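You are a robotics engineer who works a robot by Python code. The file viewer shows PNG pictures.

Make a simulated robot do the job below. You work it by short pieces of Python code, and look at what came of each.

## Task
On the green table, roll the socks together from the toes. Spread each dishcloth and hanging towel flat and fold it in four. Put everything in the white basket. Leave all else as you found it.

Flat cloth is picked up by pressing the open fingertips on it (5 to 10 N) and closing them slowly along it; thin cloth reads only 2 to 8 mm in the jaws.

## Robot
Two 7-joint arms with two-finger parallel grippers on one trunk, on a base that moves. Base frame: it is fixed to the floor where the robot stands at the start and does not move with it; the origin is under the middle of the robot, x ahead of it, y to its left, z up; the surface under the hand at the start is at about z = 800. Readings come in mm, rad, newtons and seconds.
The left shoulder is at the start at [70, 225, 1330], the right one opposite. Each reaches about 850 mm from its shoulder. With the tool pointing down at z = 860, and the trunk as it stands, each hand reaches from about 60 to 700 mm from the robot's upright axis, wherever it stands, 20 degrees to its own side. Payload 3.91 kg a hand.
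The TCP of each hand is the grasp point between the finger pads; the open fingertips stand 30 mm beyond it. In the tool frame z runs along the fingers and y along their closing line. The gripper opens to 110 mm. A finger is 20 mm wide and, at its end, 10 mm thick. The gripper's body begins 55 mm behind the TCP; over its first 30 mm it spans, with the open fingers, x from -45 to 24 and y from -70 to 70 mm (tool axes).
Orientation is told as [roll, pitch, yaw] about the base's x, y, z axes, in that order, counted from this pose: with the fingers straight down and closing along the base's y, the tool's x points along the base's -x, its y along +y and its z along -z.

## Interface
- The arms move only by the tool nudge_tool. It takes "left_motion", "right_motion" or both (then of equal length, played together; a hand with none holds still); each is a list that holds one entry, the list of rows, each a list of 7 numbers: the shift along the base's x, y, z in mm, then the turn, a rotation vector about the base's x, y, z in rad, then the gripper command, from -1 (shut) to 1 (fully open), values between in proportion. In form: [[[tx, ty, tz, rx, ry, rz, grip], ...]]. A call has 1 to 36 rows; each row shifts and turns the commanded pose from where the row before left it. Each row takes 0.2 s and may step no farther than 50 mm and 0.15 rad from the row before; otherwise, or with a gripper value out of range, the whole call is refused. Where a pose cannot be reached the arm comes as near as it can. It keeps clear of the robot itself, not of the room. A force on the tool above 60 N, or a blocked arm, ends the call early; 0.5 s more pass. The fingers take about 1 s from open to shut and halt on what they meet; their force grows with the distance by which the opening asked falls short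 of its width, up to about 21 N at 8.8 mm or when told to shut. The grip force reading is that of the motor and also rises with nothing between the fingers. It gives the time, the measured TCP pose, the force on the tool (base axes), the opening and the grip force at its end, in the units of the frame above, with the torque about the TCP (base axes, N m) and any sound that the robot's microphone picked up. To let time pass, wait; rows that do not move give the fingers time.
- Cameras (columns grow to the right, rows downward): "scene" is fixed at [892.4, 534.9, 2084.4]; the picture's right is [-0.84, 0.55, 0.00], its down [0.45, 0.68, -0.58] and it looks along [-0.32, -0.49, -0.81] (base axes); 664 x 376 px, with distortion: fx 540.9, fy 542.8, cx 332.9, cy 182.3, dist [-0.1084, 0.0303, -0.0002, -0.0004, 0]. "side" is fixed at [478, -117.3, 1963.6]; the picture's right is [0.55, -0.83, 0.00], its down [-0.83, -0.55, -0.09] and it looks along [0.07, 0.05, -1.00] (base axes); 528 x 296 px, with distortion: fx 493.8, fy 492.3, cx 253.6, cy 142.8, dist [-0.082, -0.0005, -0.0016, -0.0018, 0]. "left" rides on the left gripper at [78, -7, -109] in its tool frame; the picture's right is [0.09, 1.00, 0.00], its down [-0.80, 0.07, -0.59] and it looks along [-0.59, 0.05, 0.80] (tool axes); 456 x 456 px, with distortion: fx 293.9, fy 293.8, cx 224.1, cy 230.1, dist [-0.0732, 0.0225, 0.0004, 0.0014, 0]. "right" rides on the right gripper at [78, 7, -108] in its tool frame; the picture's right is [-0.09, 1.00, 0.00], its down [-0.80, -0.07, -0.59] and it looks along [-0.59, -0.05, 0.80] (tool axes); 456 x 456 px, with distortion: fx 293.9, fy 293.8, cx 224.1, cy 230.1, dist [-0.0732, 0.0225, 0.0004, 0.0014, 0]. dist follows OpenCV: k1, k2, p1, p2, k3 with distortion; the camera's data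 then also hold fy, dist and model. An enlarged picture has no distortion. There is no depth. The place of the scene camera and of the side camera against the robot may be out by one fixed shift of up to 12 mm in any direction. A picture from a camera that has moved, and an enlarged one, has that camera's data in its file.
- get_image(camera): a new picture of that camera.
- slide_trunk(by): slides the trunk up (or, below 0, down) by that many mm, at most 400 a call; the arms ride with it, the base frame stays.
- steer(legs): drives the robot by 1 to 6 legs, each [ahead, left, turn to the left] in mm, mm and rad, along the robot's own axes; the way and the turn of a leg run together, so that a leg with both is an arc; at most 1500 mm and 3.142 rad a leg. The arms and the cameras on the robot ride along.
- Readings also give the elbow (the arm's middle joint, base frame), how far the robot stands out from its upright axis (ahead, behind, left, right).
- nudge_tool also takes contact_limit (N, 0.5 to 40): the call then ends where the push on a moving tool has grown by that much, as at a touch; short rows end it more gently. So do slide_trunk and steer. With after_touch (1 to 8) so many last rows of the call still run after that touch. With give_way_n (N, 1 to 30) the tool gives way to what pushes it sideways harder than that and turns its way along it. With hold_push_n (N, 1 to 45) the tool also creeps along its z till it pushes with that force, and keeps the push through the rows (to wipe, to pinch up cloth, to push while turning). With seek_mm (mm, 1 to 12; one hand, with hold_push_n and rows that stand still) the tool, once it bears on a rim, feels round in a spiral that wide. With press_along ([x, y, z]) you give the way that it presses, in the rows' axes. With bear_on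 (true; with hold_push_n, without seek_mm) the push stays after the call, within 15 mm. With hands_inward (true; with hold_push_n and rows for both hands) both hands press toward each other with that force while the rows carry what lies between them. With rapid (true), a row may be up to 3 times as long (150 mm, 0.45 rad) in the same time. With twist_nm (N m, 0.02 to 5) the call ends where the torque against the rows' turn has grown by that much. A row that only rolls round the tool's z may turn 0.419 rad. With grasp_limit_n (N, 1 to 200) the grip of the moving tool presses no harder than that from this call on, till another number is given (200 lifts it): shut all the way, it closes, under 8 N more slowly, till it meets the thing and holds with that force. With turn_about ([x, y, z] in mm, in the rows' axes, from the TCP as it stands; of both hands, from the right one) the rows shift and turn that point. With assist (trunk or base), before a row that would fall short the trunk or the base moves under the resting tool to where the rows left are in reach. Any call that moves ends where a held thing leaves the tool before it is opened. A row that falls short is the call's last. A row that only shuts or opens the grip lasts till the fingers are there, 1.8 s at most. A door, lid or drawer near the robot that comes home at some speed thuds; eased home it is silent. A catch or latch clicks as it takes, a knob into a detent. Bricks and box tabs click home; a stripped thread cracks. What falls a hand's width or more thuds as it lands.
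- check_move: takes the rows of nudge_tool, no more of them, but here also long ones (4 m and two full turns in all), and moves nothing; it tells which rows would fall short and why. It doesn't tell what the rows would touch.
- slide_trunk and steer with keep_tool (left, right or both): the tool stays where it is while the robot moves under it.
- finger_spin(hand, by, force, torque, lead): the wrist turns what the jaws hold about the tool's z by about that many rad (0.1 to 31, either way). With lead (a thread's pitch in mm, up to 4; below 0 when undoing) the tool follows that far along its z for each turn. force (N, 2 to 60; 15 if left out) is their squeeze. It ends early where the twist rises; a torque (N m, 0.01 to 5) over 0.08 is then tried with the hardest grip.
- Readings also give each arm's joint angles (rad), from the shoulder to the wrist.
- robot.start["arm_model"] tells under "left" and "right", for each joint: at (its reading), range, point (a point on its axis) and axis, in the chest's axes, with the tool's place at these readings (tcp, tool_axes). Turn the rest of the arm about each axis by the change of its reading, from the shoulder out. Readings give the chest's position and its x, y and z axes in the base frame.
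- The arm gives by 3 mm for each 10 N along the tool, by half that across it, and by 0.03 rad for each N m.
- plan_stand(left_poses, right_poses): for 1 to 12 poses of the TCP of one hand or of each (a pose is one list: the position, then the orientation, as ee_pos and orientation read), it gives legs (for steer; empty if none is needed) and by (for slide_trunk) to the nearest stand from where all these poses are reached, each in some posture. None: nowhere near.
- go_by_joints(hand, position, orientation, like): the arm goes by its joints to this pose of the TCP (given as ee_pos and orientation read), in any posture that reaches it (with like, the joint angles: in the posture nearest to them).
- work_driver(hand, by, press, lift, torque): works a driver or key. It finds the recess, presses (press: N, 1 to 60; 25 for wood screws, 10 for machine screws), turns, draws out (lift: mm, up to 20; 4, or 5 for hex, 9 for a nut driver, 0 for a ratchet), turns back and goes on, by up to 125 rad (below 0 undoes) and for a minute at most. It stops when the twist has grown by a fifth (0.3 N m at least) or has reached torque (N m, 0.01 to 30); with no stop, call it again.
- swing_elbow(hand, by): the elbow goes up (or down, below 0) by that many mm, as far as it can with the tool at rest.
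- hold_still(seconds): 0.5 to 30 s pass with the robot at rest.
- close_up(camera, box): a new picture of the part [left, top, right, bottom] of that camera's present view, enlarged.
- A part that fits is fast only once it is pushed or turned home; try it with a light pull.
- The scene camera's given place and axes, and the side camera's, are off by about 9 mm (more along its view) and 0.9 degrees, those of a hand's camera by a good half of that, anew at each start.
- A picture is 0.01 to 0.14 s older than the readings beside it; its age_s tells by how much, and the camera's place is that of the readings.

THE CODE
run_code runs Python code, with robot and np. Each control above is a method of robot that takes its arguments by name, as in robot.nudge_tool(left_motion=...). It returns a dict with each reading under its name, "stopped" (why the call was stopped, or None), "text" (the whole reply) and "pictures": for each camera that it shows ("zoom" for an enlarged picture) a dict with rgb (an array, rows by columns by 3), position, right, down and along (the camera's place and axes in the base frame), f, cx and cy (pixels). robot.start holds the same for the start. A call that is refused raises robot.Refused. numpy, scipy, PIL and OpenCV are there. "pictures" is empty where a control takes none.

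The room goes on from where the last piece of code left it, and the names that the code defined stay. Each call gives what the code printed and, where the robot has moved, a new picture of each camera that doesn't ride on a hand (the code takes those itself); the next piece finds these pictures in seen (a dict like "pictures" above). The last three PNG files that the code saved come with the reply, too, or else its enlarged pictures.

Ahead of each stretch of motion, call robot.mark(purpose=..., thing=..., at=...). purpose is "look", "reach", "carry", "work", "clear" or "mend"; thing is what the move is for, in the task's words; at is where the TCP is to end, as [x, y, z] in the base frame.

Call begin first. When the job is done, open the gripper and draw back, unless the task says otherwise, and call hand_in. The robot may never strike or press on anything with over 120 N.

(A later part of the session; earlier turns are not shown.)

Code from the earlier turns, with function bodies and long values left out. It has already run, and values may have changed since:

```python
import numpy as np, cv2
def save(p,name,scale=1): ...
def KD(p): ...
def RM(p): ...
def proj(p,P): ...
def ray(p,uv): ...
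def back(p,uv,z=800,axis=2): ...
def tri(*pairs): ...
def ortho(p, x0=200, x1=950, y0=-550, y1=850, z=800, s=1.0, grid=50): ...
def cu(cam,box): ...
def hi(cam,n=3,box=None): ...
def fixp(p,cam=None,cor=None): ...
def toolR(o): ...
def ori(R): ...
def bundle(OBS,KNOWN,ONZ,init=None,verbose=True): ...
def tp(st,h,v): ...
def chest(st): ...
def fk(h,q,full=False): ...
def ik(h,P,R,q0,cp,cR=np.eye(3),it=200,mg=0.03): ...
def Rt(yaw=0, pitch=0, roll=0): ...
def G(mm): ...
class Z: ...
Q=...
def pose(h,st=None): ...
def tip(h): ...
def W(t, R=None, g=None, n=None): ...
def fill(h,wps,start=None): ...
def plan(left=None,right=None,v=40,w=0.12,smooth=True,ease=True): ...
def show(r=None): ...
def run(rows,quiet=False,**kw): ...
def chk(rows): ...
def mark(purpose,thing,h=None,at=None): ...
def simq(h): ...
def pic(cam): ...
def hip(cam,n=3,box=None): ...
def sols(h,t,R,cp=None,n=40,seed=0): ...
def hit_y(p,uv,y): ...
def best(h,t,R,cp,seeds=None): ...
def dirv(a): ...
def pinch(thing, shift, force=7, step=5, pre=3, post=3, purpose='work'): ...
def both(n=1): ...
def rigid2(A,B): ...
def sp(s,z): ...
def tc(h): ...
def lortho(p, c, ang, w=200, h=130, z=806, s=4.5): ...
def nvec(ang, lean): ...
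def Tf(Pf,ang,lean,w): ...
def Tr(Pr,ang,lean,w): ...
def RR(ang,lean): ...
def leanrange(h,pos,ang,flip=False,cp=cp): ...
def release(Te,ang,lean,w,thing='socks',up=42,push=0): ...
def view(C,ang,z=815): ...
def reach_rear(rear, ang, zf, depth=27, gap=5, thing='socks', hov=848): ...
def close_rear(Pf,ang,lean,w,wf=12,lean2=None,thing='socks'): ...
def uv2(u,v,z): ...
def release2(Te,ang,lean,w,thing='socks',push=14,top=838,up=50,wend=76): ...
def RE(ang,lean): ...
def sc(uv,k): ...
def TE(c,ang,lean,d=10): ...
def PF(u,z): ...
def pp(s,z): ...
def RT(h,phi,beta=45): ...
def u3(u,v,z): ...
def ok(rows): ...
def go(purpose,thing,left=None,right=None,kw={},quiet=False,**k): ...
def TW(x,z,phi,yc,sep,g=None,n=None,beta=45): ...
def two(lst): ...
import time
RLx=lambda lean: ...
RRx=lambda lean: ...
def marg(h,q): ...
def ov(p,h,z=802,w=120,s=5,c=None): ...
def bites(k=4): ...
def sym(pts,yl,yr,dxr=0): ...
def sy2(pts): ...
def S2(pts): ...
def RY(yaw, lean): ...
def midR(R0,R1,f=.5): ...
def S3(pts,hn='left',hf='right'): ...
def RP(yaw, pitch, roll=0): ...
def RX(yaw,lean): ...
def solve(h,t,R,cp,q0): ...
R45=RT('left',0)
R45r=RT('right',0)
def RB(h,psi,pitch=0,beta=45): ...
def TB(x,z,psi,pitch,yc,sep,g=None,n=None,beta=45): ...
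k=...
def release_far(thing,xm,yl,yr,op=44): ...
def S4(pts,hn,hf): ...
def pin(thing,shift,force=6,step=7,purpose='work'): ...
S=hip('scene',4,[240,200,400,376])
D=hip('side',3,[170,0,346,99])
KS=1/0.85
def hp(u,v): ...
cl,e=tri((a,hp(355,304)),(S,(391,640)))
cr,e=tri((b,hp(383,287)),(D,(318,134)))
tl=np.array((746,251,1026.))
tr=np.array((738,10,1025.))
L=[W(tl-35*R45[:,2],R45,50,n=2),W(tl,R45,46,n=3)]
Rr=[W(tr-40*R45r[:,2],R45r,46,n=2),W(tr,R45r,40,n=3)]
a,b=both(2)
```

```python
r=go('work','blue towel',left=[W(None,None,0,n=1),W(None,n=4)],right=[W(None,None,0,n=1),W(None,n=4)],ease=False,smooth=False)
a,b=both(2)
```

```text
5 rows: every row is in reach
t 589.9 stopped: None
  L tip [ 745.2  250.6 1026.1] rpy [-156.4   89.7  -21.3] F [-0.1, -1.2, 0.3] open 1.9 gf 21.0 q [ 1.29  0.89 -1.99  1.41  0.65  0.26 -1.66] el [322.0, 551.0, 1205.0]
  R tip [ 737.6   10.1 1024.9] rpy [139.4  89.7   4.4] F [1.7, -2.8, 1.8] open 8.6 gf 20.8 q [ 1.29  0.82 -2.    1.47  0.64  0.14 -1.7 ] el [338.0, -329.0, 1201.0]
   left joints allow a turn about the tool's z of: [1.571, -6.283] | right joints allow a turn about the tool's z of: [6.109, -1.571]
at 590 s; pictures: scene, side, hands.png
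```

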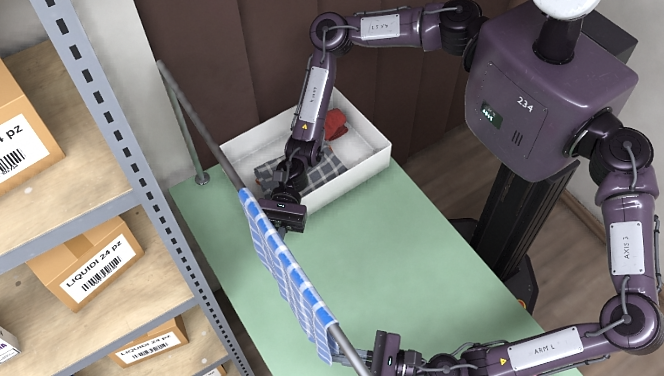

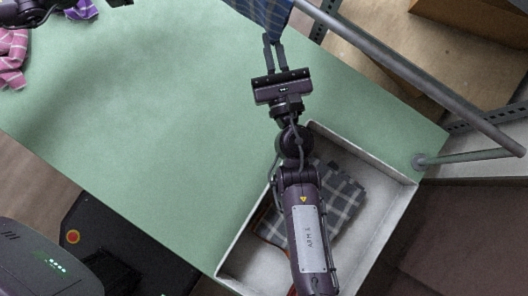

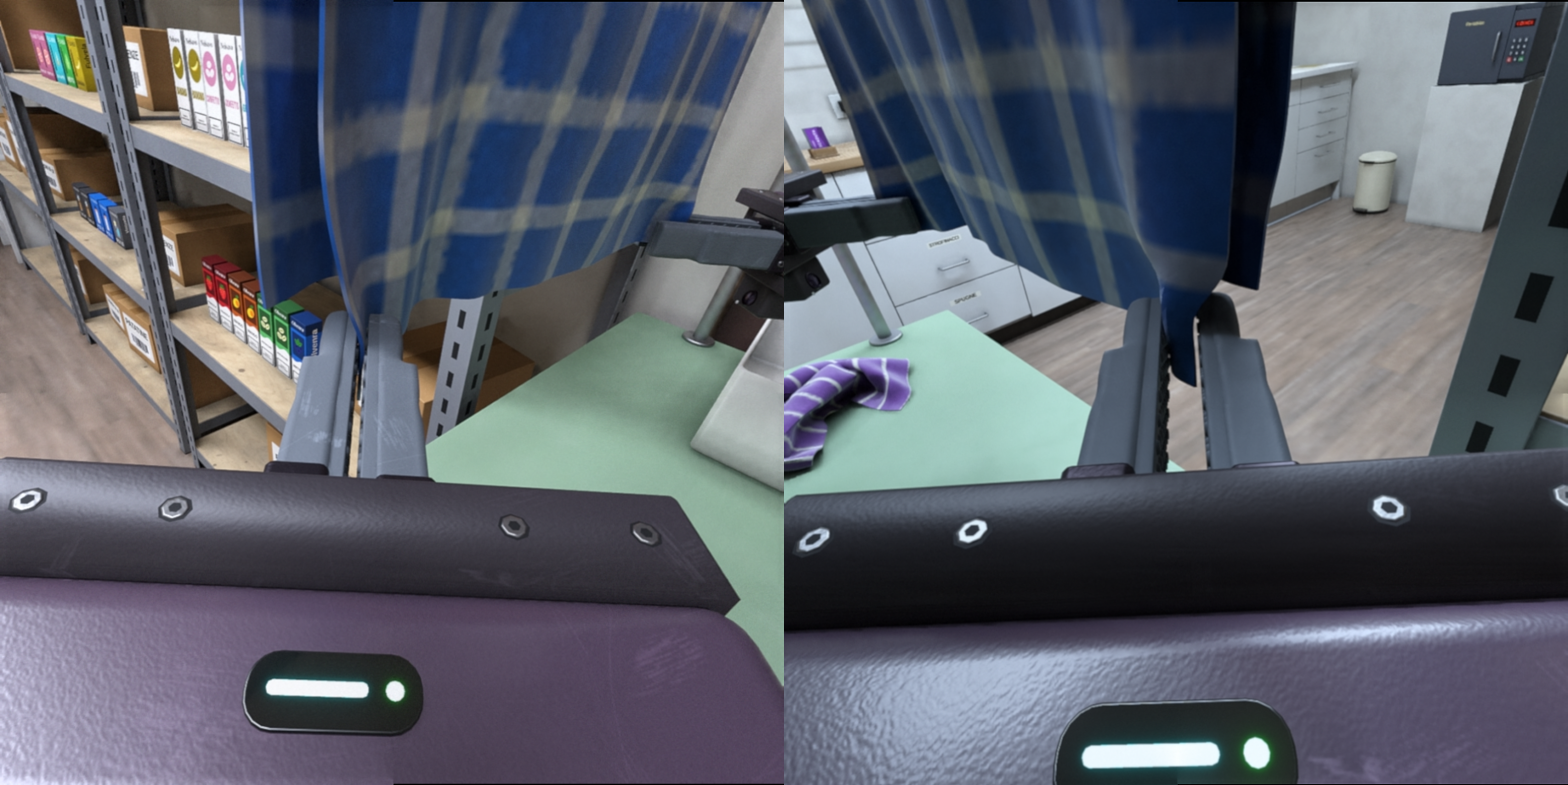

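```python
yc=140
off=[TW(630,1078,30,130,245),TW(515,1245,75,128,250),TW(405,1385,98,126,253)]
r=go('carry','blue towel',**two(off+[TB(325,1325,15,-28,130,254),TB(284,1252,35,-38,yc,255,n=3)]))
time.sleep(1.5)
a,b=both(1);S=hip('scene',2,[330,60,600,376]);save(S,'b.png')
```

```text
26 rows: every row is in reach
t 595.6 stopped: None
  L tip [ 284.3  266.9 1251.9] rpy [  10.6  -55.8 -134. ] F [2.1, -3.9, 1.6] open 1.9 gf 21.0 q [ 2.48  1.53 -1.8   2.33 -1.32  1.41  0.69] el [154.0, 627.0, 1292.0]
  R tip [ 282.8   14.1 1252.4] rpy [-10.8 -55.5 134.6] F [0.0, 5.5, 0.7] open 1.9 gf 20.3 q [ 1.93  1.43 -1.31  2.43 -0.8   1.25  1.22] el [186.0, -416.0, 1296.0]
   left joints allow a turn about the tool's z of: [3.665, -2.269] | right joints allow a turn about the tool's z of: [1.745, -4.189]
at 601 s; pictures: scene, side, hands.png, b.png
```

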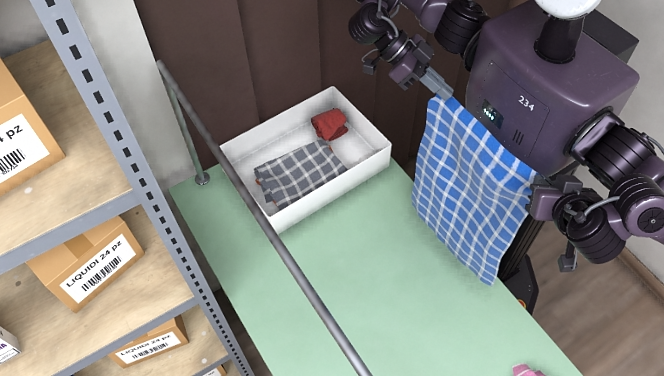

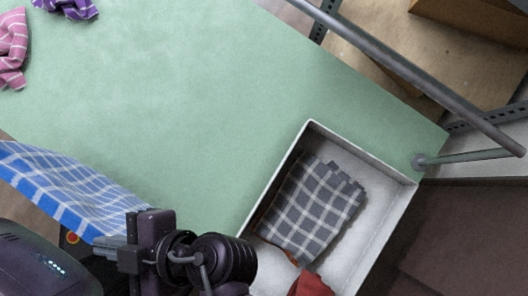

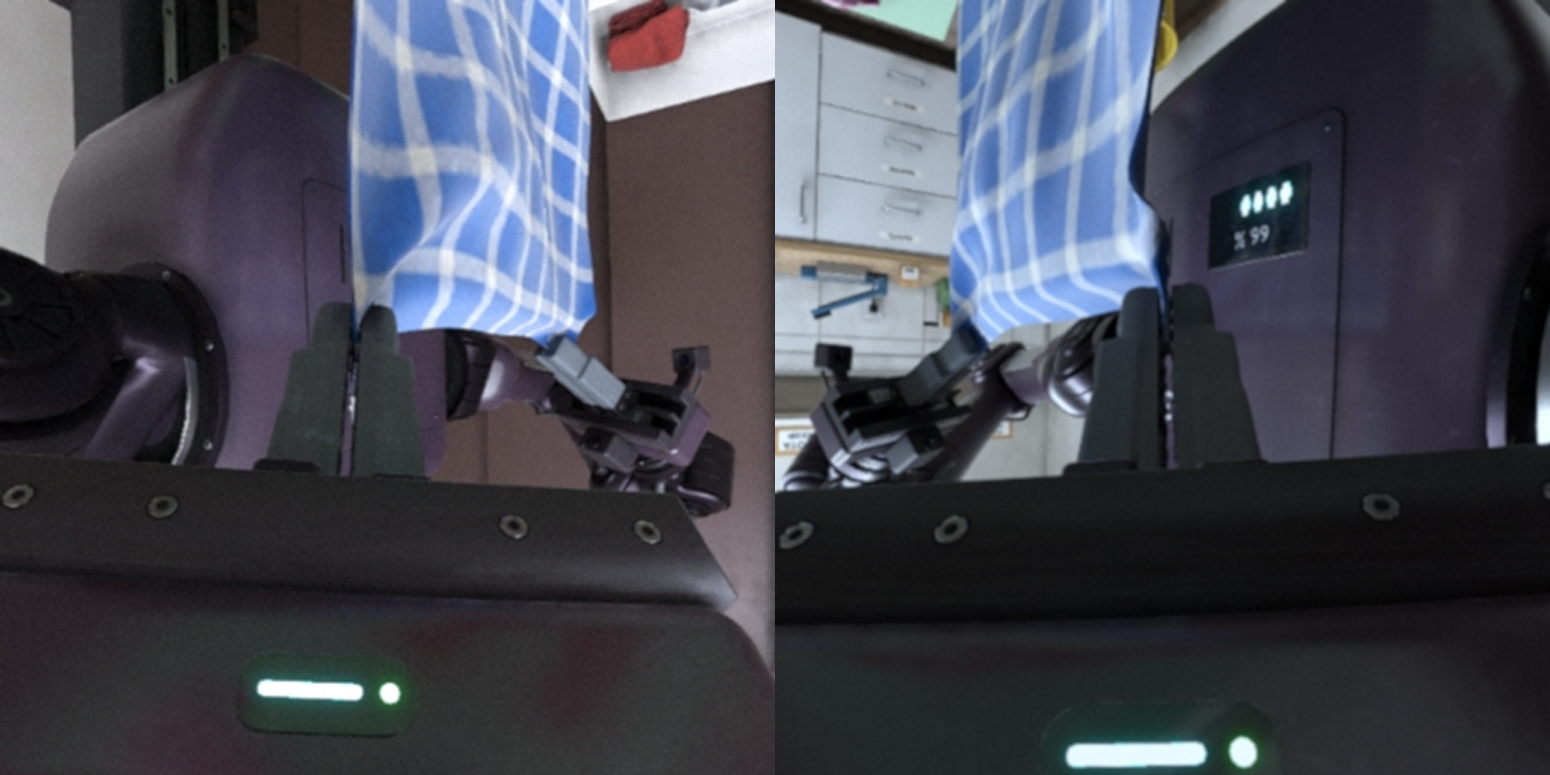

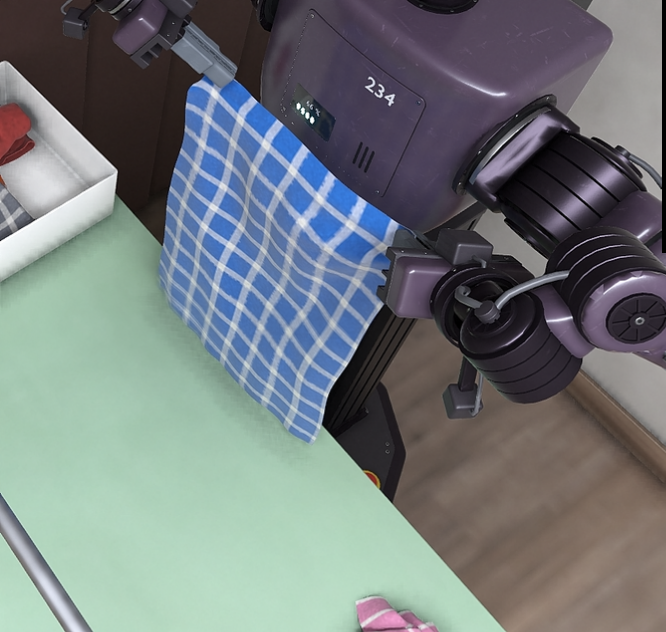

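```python
lay=[TB(318,1222,45,-33,yc,253,n=2),TB(385,1160,65,-20,yc,252),TB(540,1005,115,2,yc,253),TB(650,895,152,16,yc-1,254,beta=42),TB(715,845,172,24,yc-3,256,beta=40,n=2),TB(748,819,180,26,yc-4,259,beta=38,n=3)]
r=go('work','blue towel',**two(lay))
a,b=both(1);S=hip('scene',2,[230,130,560,376]);save(S,'b.png');D=pic('side');save(ortho(D,200,850,-200,450,802,1.3),'a.png')
```

```text
21 rows: every row is in reach
t 605.1 stopped: None
  L tip [747.6 264.2 818.4] rpy [-38.3 -25.9  -0.3] F [1.3, -5.4, 2.8] open 1.9 gf 20.7 q [ 1.25  0.55 -1.88  0.84 -0.34  0.55  2.  ] el [381.0, 468.0, 1179.0]
  R tip [748.8   7.4 818.9] rpy [ 38.4 -25.5  -0.2] F [-0.4, 3.7, 0.5] open 1.9 gf 20.8 q [ 1.15  0.46 -1.61  0.83 -0.53  0.38  1.85] el [385.0, -236.0, 1156.0]
   left joints allow a turn about the tool's z of: [5.585, -5.585] | right joints allow a turn about the tool's z of: [3.142, -5.585]
at 605 s; pictures: scene, side, hands.png, b.png, a.png
```

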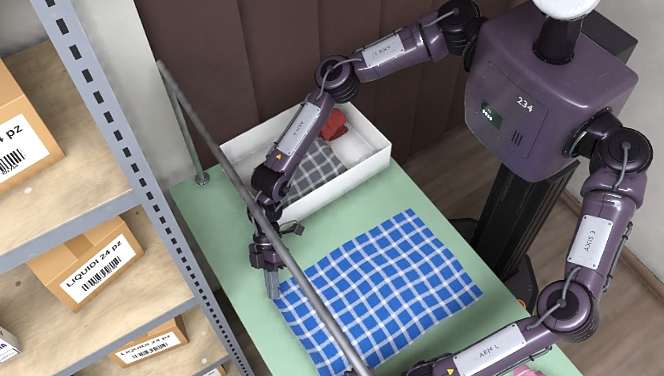

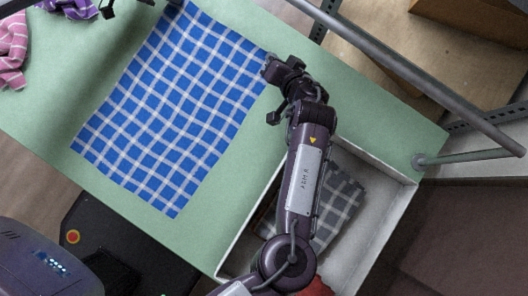

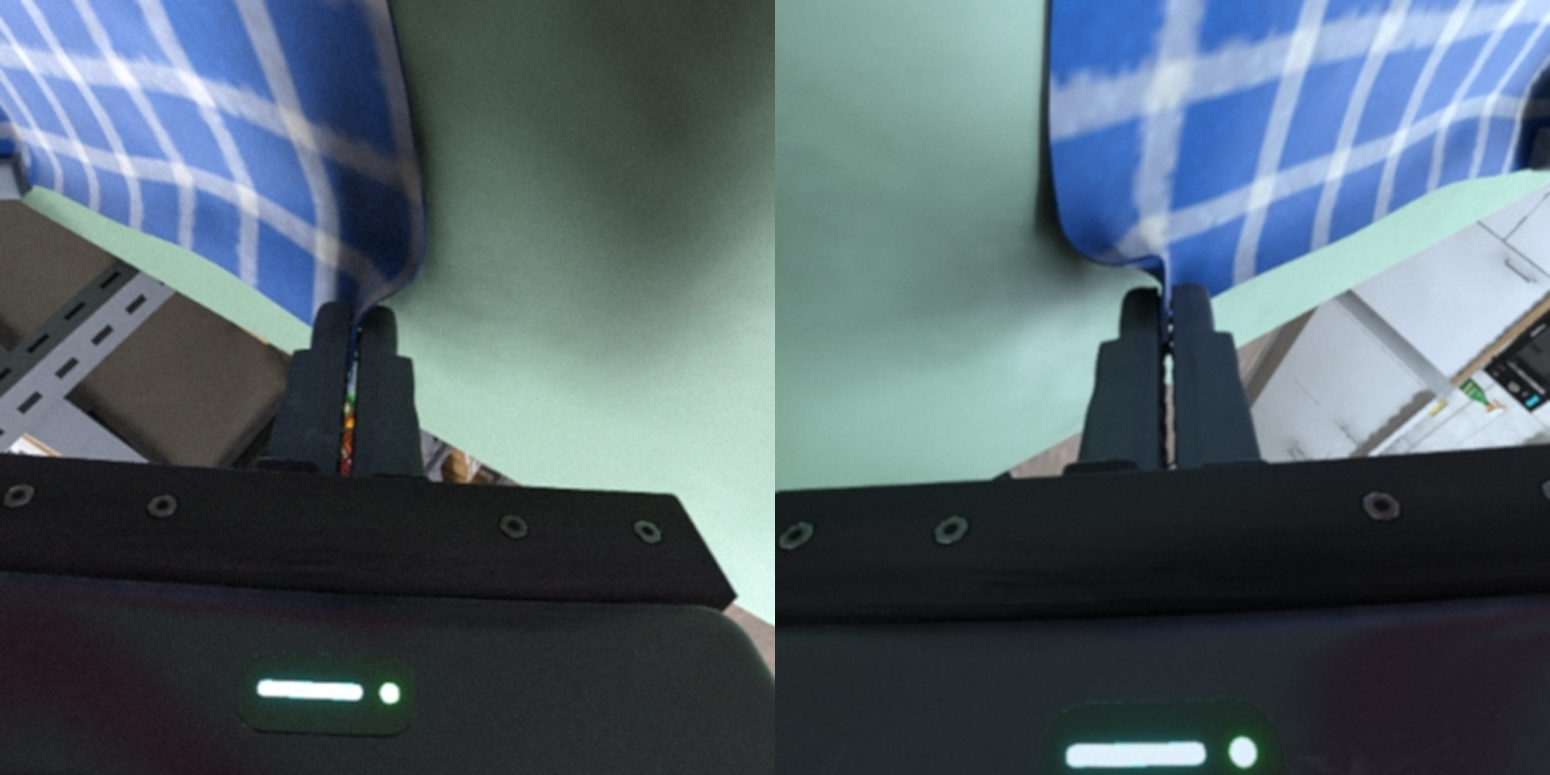

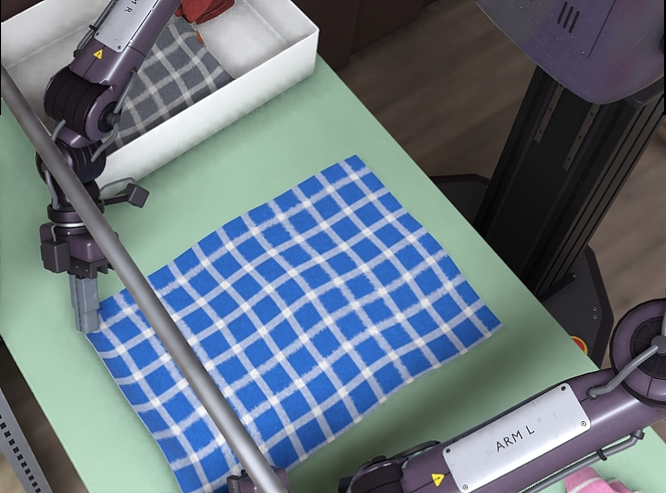

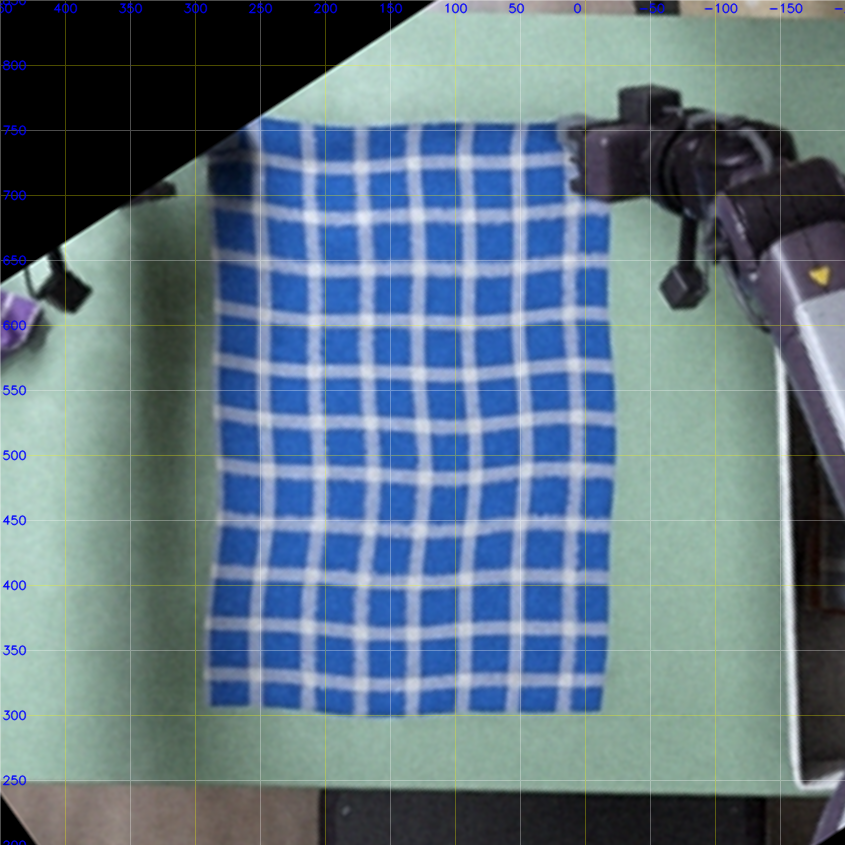

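```python
r=release_far('blue towel',536,271,-12,op=40)
a,b=both(2);S=hip('scene',2,[230,130,560,376]);D=pic('side')
save(np.hstack([ortho(D,250,800,-80,350,802,1.5),ortho(S,250,800,-80,350,802,1.5)]),'b.png')
save(np.hstack([ov(a,'left',w=160,s=4),ov(b,'right',w=160,s=4)]),'a.png')
```

```text
21 rows: every row is in reach
t 610.7 stopped: None
  L tip [536.4 272.6 840.6] rpy [  0.1   0.  -90.2] F [2.8, -0.9, 1.0] open 39.7 gf 0.1 q [ 1.7   0.54 -2.22  1.67 -0.98  0.05  1.1 ] el [395.0, 470.0, 1294.0]
  R tip [536.1 -14.4 840.3] rpy [-0.4  0.1 90.2] F [-0.4, 1.4, 2.1] open 38.9 gf 0.0 q [ 1.64  0.43 -2.13  1.62 -1.04  0.03  1.18] el [410.0, -232.0, 1280.0]
   left joints allow a turn about the tool's z of: [4.189, -2.094] | right joints allow a turn about the tool's z of: [1.92, -4.363]
at 611 s; pictures: scene, side, hands.png, b.png, a.png
```

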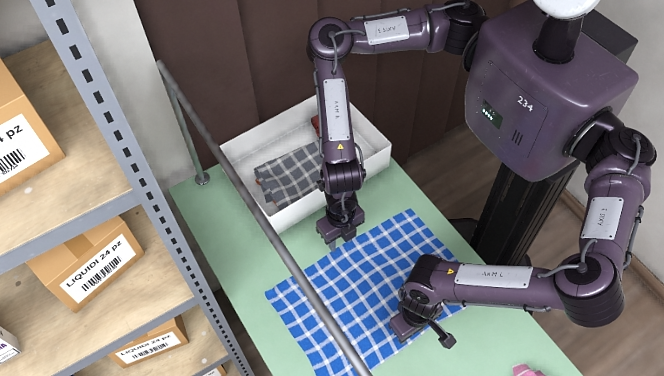

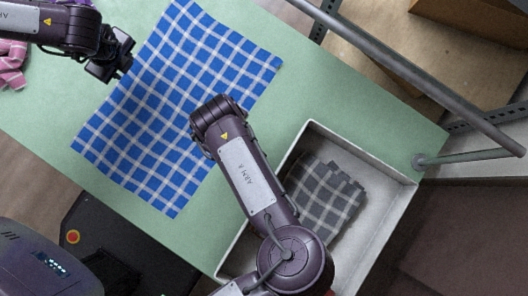

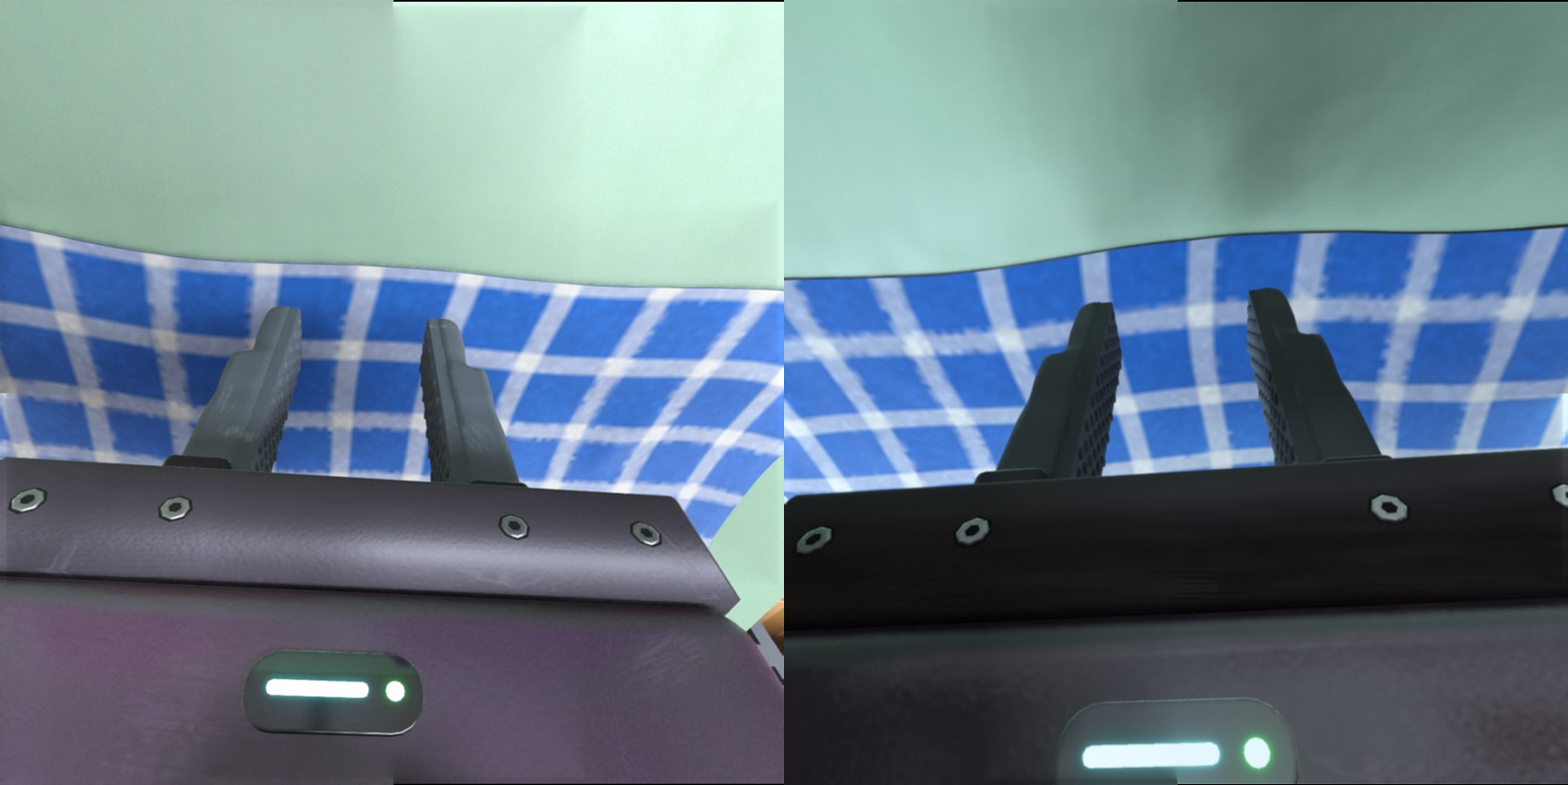

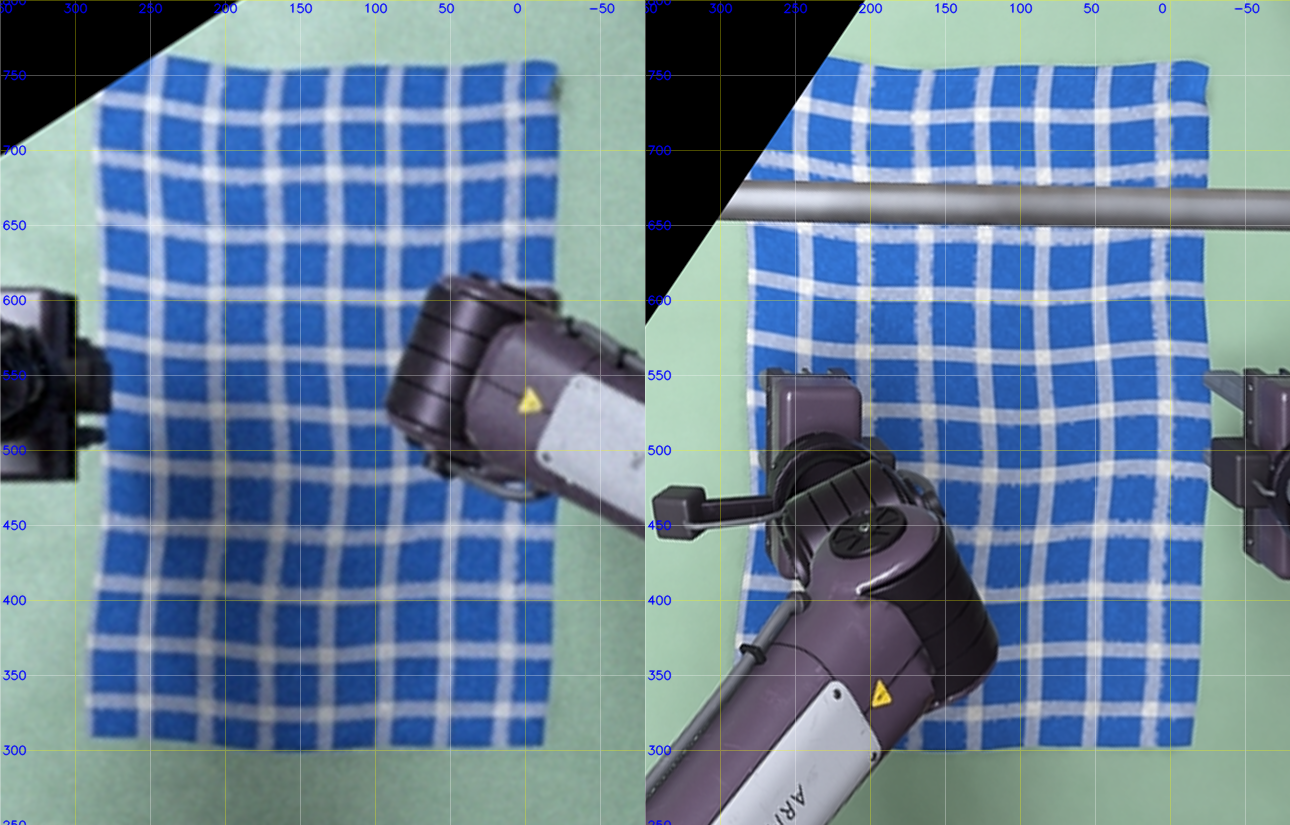

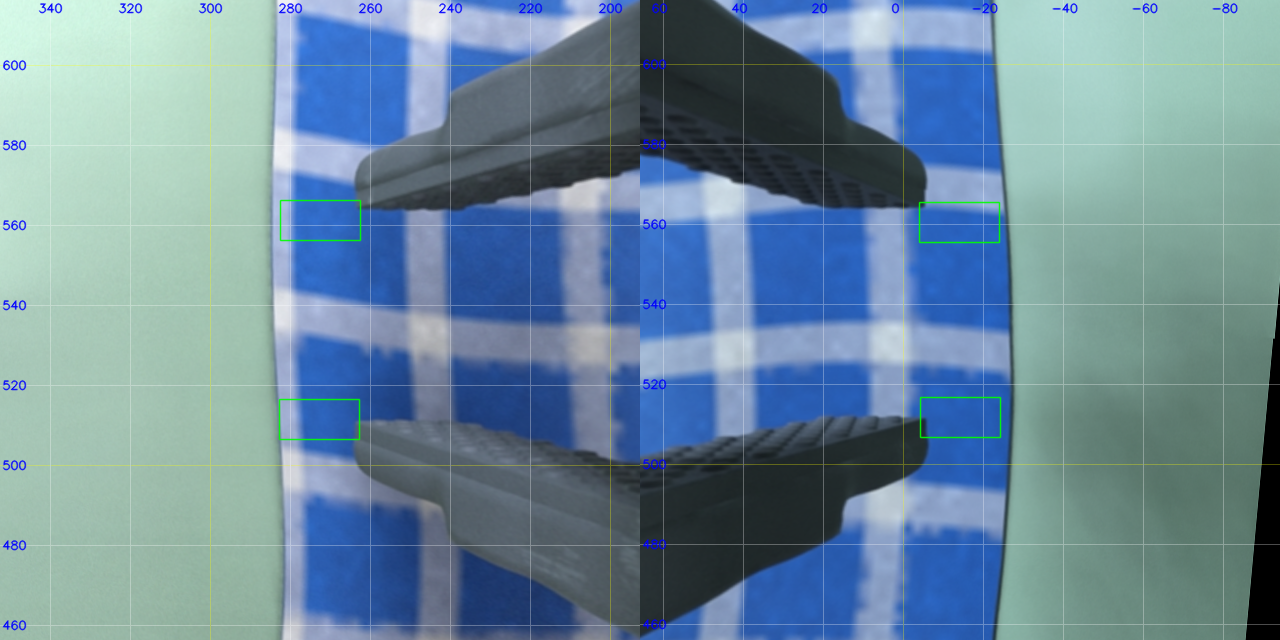

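```python
import inspect
print(tip('left'),tip('right'),Q.g)
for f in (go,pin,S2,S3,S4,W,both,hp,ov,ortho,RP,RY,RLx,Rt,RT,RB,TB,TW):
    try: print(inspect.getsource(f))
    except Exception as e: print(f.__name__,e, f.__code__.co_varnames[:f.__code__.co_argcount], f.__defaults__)
a,b=both(2)
p=pic('side'); save(p,'side.png',2)
```

```text
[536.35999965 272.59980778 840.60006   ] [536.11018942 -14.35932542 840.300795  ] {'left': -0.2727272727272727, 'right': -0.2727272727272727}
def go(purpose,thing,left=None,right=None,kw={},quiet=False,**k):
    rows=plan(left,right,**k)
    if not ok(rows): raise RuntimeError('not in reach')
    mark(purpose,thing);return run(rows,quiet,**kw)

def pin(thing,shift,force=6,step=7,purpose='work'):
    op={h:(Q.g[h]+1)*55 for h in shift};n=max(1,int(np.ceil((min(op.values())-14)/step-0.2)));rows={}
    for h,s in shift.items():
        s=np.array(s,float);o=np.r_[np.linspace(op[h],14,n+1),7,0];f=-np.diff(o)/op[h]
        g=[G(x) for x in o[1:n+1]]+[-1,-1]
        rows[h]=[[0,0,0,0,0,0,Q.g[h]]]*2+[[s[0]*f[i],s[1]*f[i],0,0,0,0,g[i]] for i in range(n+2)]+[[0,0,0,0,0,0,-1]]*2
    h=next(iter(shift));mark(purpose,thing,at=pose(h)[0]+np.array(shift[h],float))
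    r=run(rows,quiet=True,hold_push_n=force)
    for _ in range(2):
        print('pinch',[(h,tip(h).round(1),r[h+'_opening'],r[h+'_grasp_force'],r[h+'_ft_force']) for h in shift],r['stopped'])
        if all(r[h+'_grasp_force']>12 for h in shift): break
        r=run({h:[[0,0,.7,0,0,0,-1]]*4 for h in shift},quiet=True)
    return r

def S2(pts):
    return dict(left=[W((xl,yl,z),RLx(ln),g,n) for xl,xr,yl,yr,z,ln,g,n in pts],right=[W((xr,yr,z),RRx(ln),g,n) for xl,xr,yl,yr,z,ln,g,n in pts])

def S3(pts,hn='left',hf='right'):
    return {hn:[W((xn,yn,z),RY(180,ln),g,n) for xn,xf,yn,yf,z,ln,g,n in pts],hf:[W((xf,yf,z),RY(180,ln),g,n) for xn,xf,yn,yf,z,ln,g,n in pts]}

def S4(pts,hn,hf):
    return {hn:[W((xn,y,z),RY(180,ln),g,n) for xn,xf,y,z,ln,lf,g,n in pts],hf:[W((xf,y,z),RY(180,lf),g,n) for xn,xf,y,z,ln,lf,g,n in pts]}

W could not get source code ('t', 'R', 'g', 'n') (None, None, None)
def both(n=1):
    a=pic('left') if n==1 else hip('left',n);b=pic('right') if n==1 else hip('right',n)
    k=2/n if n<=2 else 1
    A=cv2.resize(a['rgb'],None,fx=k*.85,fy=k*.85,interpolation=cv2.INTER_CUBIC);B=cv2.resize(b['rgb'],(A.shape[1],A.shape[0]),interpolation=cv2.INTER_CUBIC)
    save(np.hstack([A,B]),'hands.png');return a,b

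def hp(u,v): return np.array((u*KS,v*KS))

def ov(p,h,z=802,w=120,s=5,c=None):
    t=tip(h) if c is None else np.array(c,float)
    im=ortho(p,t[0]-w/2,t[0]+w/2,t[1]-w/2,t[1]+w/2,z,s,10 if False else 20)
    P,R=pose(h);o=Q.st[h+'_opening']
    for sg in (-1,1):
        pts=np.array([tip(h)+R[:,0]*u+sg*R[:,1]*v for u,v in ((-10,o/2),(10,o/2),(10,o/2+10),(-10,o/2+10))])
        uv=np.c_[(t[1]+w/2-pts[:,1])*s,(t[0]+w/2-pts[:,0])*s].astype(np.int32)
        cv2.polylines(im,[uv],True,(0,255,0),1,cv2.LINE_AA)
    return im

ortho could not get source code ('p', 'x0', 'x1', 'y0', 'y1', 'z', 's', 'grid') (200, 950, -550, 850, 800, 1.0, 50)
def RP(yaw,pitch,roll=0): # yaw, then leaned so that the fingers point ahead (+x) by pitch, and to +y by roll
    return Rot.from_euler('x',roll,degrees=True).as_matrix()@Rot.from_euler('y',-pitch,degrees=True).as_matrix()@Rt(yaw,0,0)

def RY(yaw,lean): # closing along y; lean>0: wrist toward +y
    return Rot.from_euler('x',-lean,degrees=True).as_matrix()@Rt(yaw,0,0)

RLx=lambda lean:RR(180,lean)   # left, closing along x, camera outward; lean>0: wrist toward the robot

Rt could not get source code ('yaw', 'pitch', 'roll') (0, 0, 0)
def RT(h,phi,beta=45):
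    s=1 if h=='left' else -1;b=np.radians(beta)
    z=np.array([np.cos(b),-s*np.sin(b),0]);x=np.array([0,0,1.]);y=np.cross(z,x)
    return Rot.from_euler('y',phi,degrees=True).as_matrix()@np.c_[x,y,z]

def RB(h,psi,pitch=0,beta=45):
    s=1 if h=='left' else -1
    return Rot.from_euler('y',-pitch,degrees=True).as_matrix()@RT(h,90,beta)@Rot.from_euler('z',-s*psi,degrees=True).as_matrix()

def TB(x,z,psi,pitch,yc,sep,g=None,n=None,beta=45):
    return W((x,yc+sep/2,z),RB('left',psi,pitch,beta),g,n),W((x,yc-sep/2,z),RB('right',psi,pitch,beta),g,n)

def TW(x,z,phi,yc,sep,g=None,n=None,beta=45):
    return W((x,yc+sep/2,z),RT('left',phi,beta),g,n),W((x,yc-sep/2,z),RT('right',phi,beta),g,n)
at 611 s; pictures: hands.png, side.png
```

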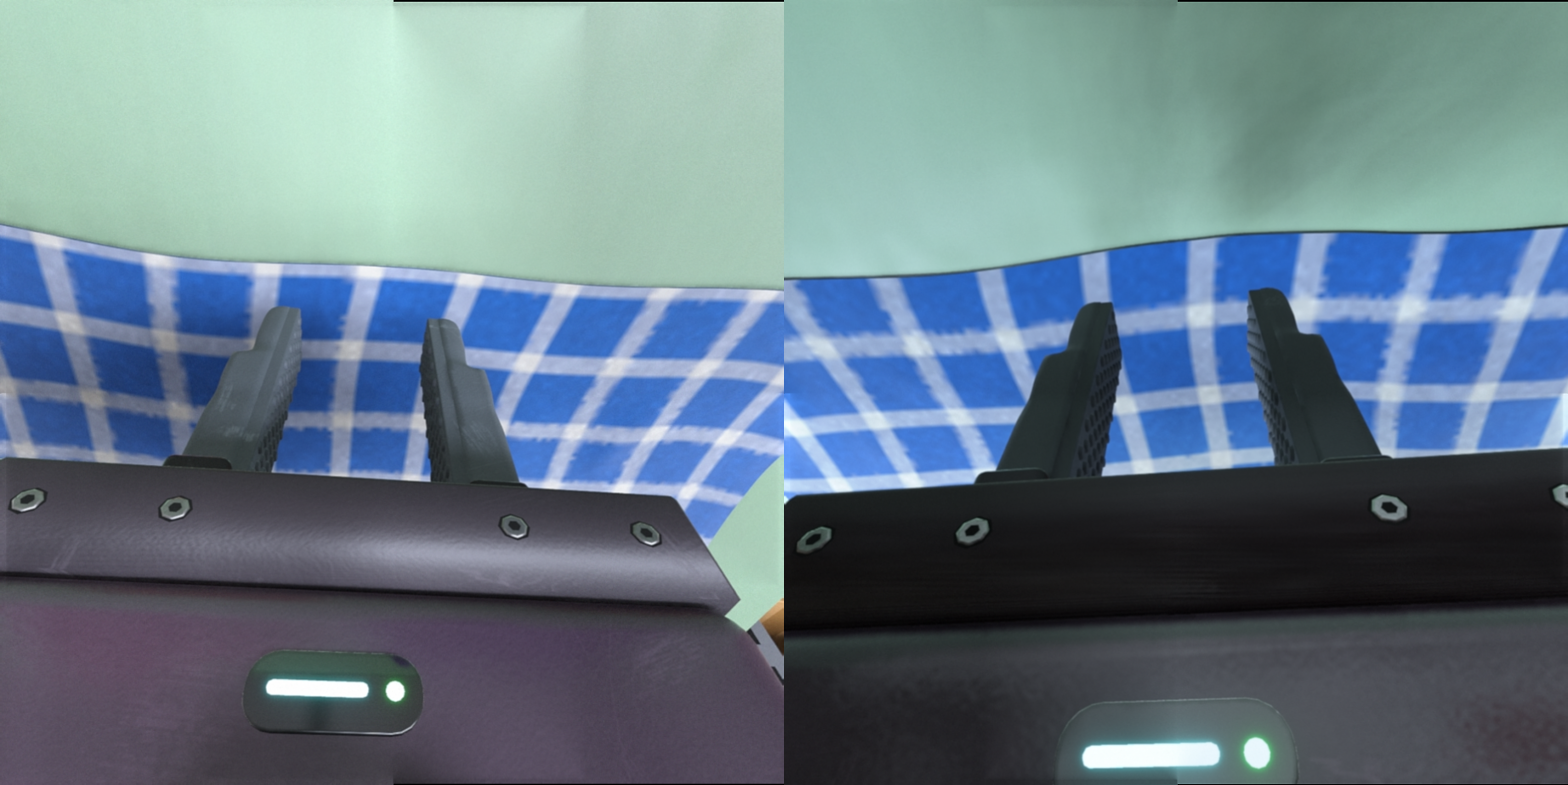

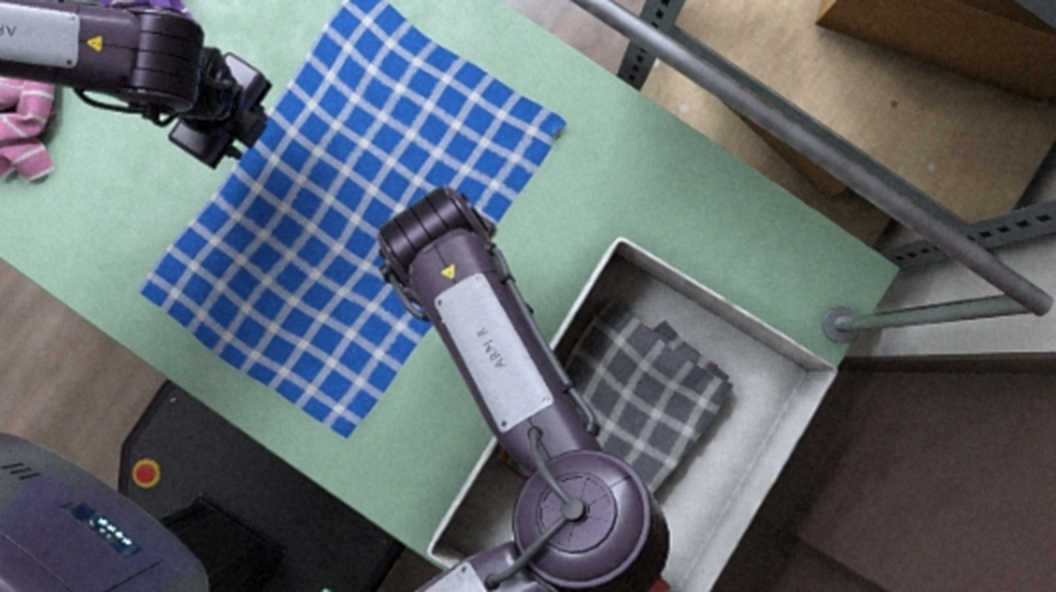

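```python
A=ov(a,'left',802,160,4);B=ov(b,'right',802,160,4)
save(np.hstack([A,B]),'ov.png')
ps=pic('scene')
save(np.hstack([ortho(ps,250,850,-150,400,802,1.3,50),ortho(p,250,850,-150,400,802,1.3,50)]),'o.png')
```

```text
at 611 s; pictures: ov.png, o.png
```

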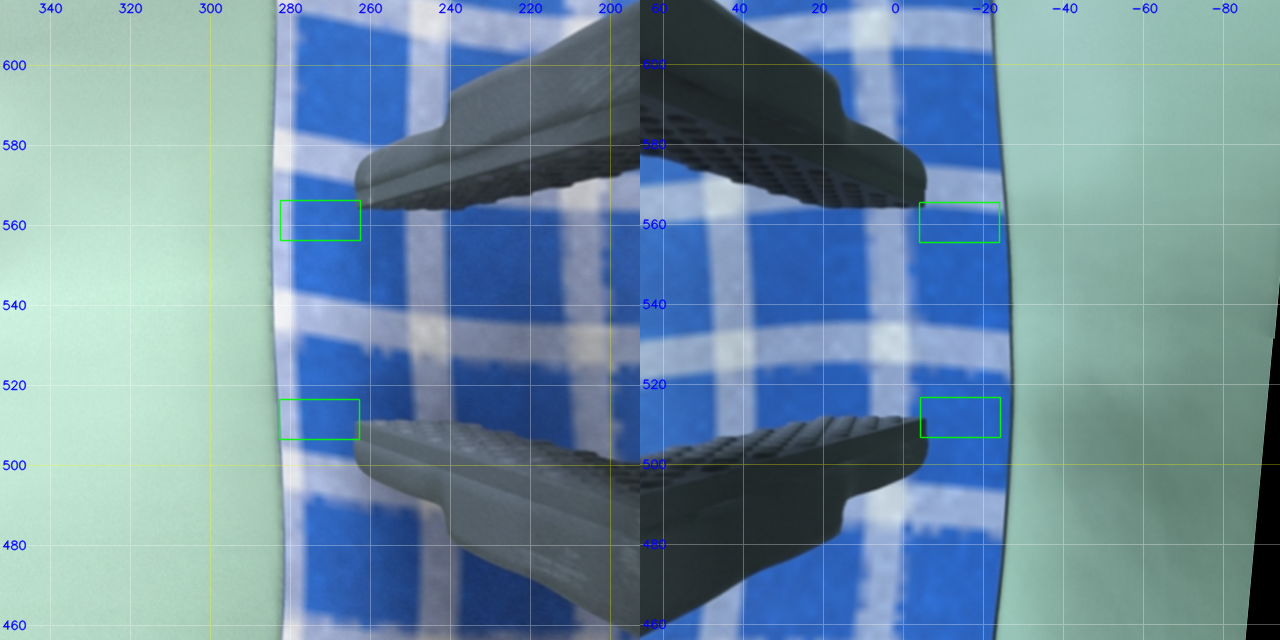

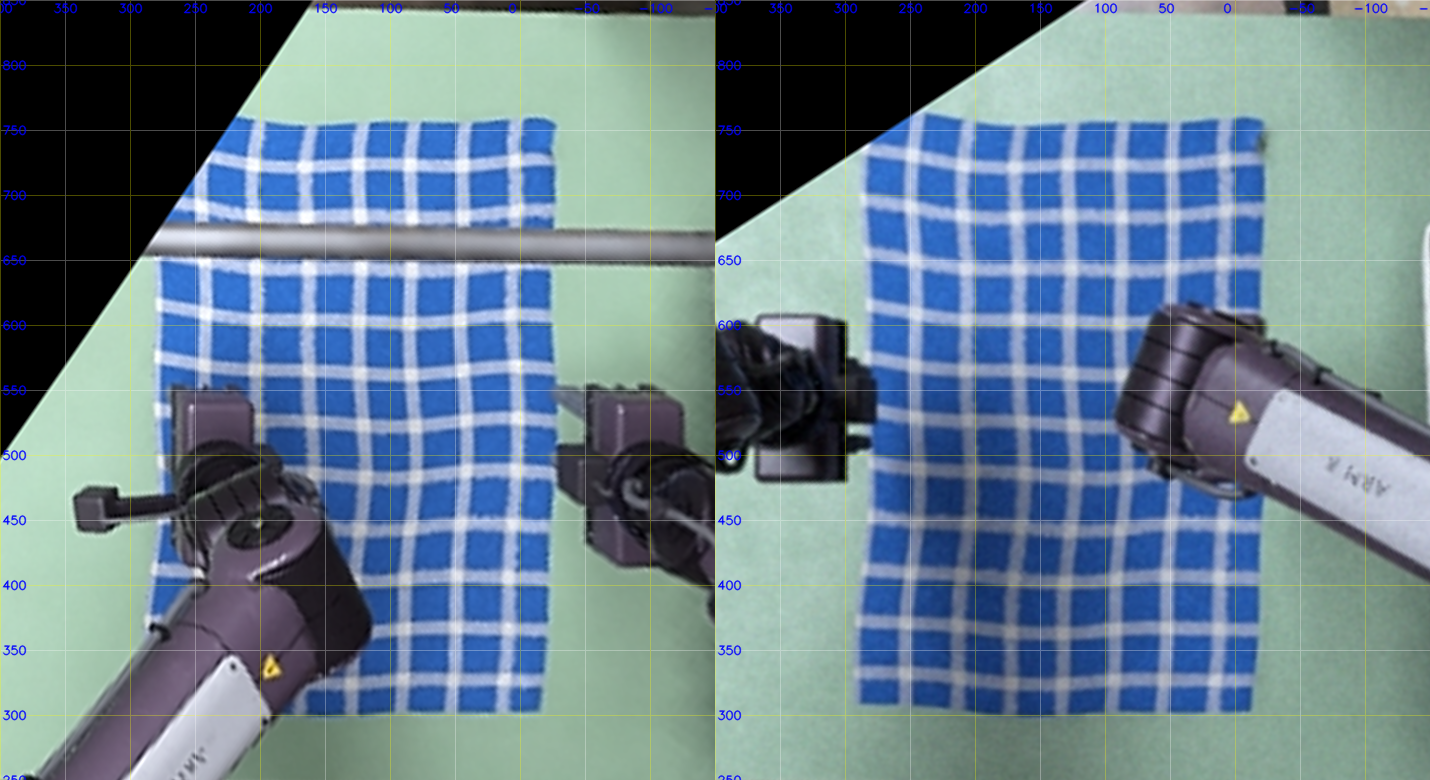

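```python
T='blue towel'
go('reach',T,left=[W((542,271,802),RLx(0),40,n=4)],right=[W((533,-14,802),RRx(0),40,n=4)],quiet=True)
r=pin(T,{'left':(0,0,0),'right':(0,0,0)},force=6)
a,b=both(2)
```

```text
5 rows: every row is in reach
pinch [('left', array([541.9, 270.9, 801.7]), 2.4, 20.4, [1.3, 0.4, 6.4]), ('right', array([533.5, -13. , 801.4]), 2.4, 20.8, [1.8, 1.0, 3.8])] None
at 617 s; pictures: scene, side, hands.png
```

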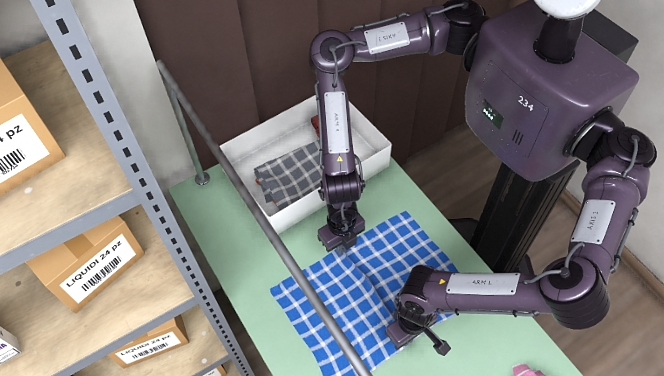

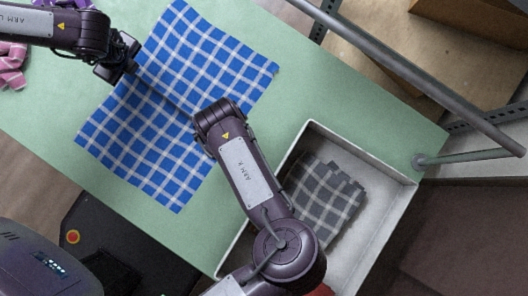

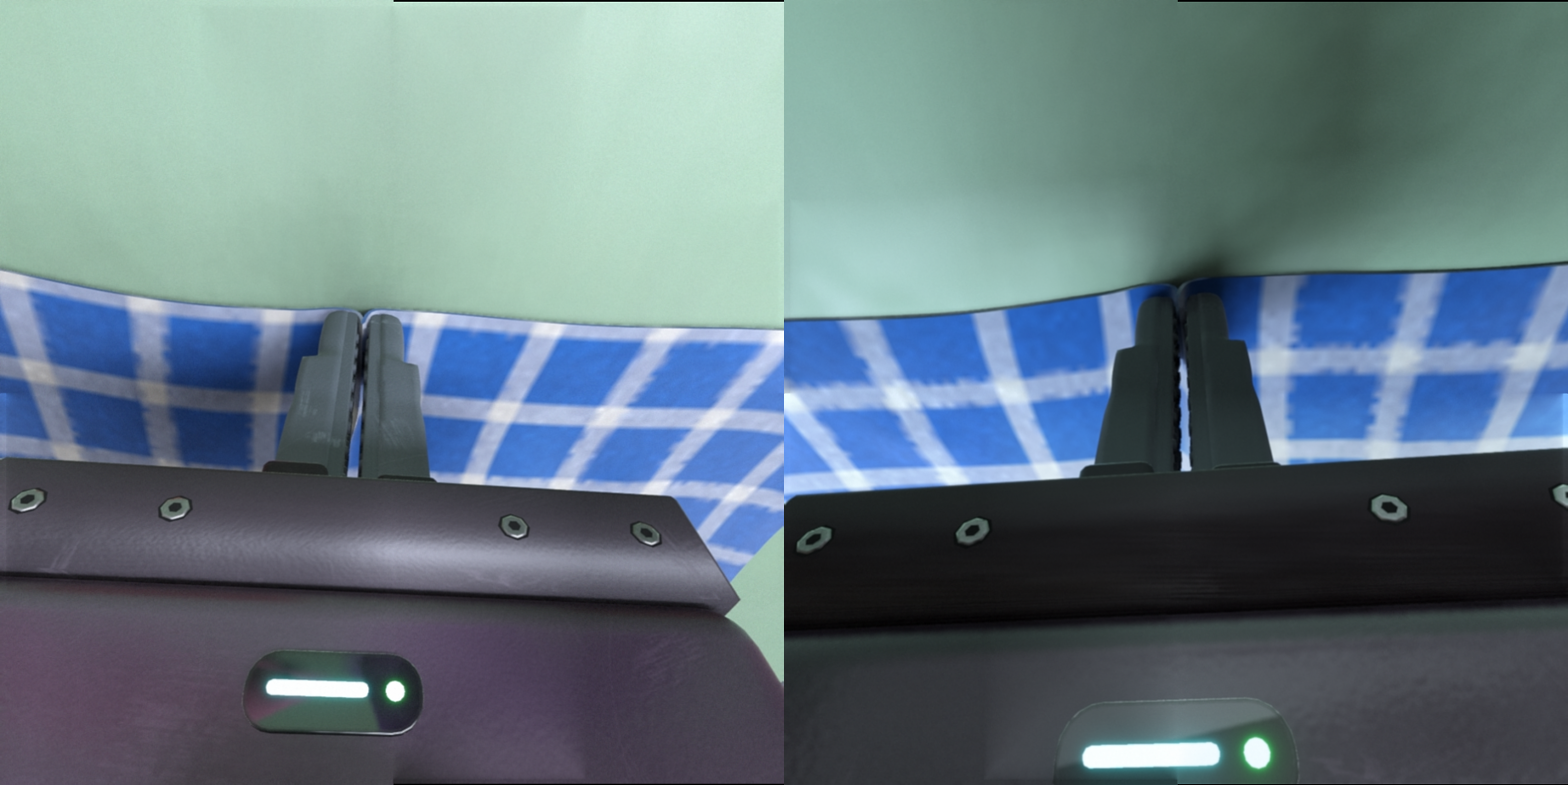

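```python
r=go('work',T,**S2([(543,536,271,-14,860,0,0,3),(570,568,271,-14,970,0,0,None),(625,625,271,-14,1042,0,0,3)]),v=35)
a,b=both(2)
```

```text
11 rows: every row is in reach
t 620.1 stopped: None
  L tip [ 625.4  272.2 1039.3] rpy [  0.    0.  -89.9] F [1.0, -0.9, 0.6] open 2.4 gf 20.9 q [ 2.05  0.43 -2.13  1.42 -1.29  0.47  0.93] el [384.0, 439.0, 1389.0]
  R tip [ 624.7  -14.3 1039.8] rpy [ 0.  -0.1 90.1] F [0.0, 1.7, -0.2] open 2.4 gf 21.1 q [ 2.04  0.31 -2.13  1.38 -1.26  0.51  1.03] el [394.0, -197.0, 1393.0]
   left joints allow a turn about the tool's z of: [4.189, -2.094] | right joints allow a turn about the tool's z of: [2.094, -4.189]
at 622 s; pictures: scene, side, hands.png
```

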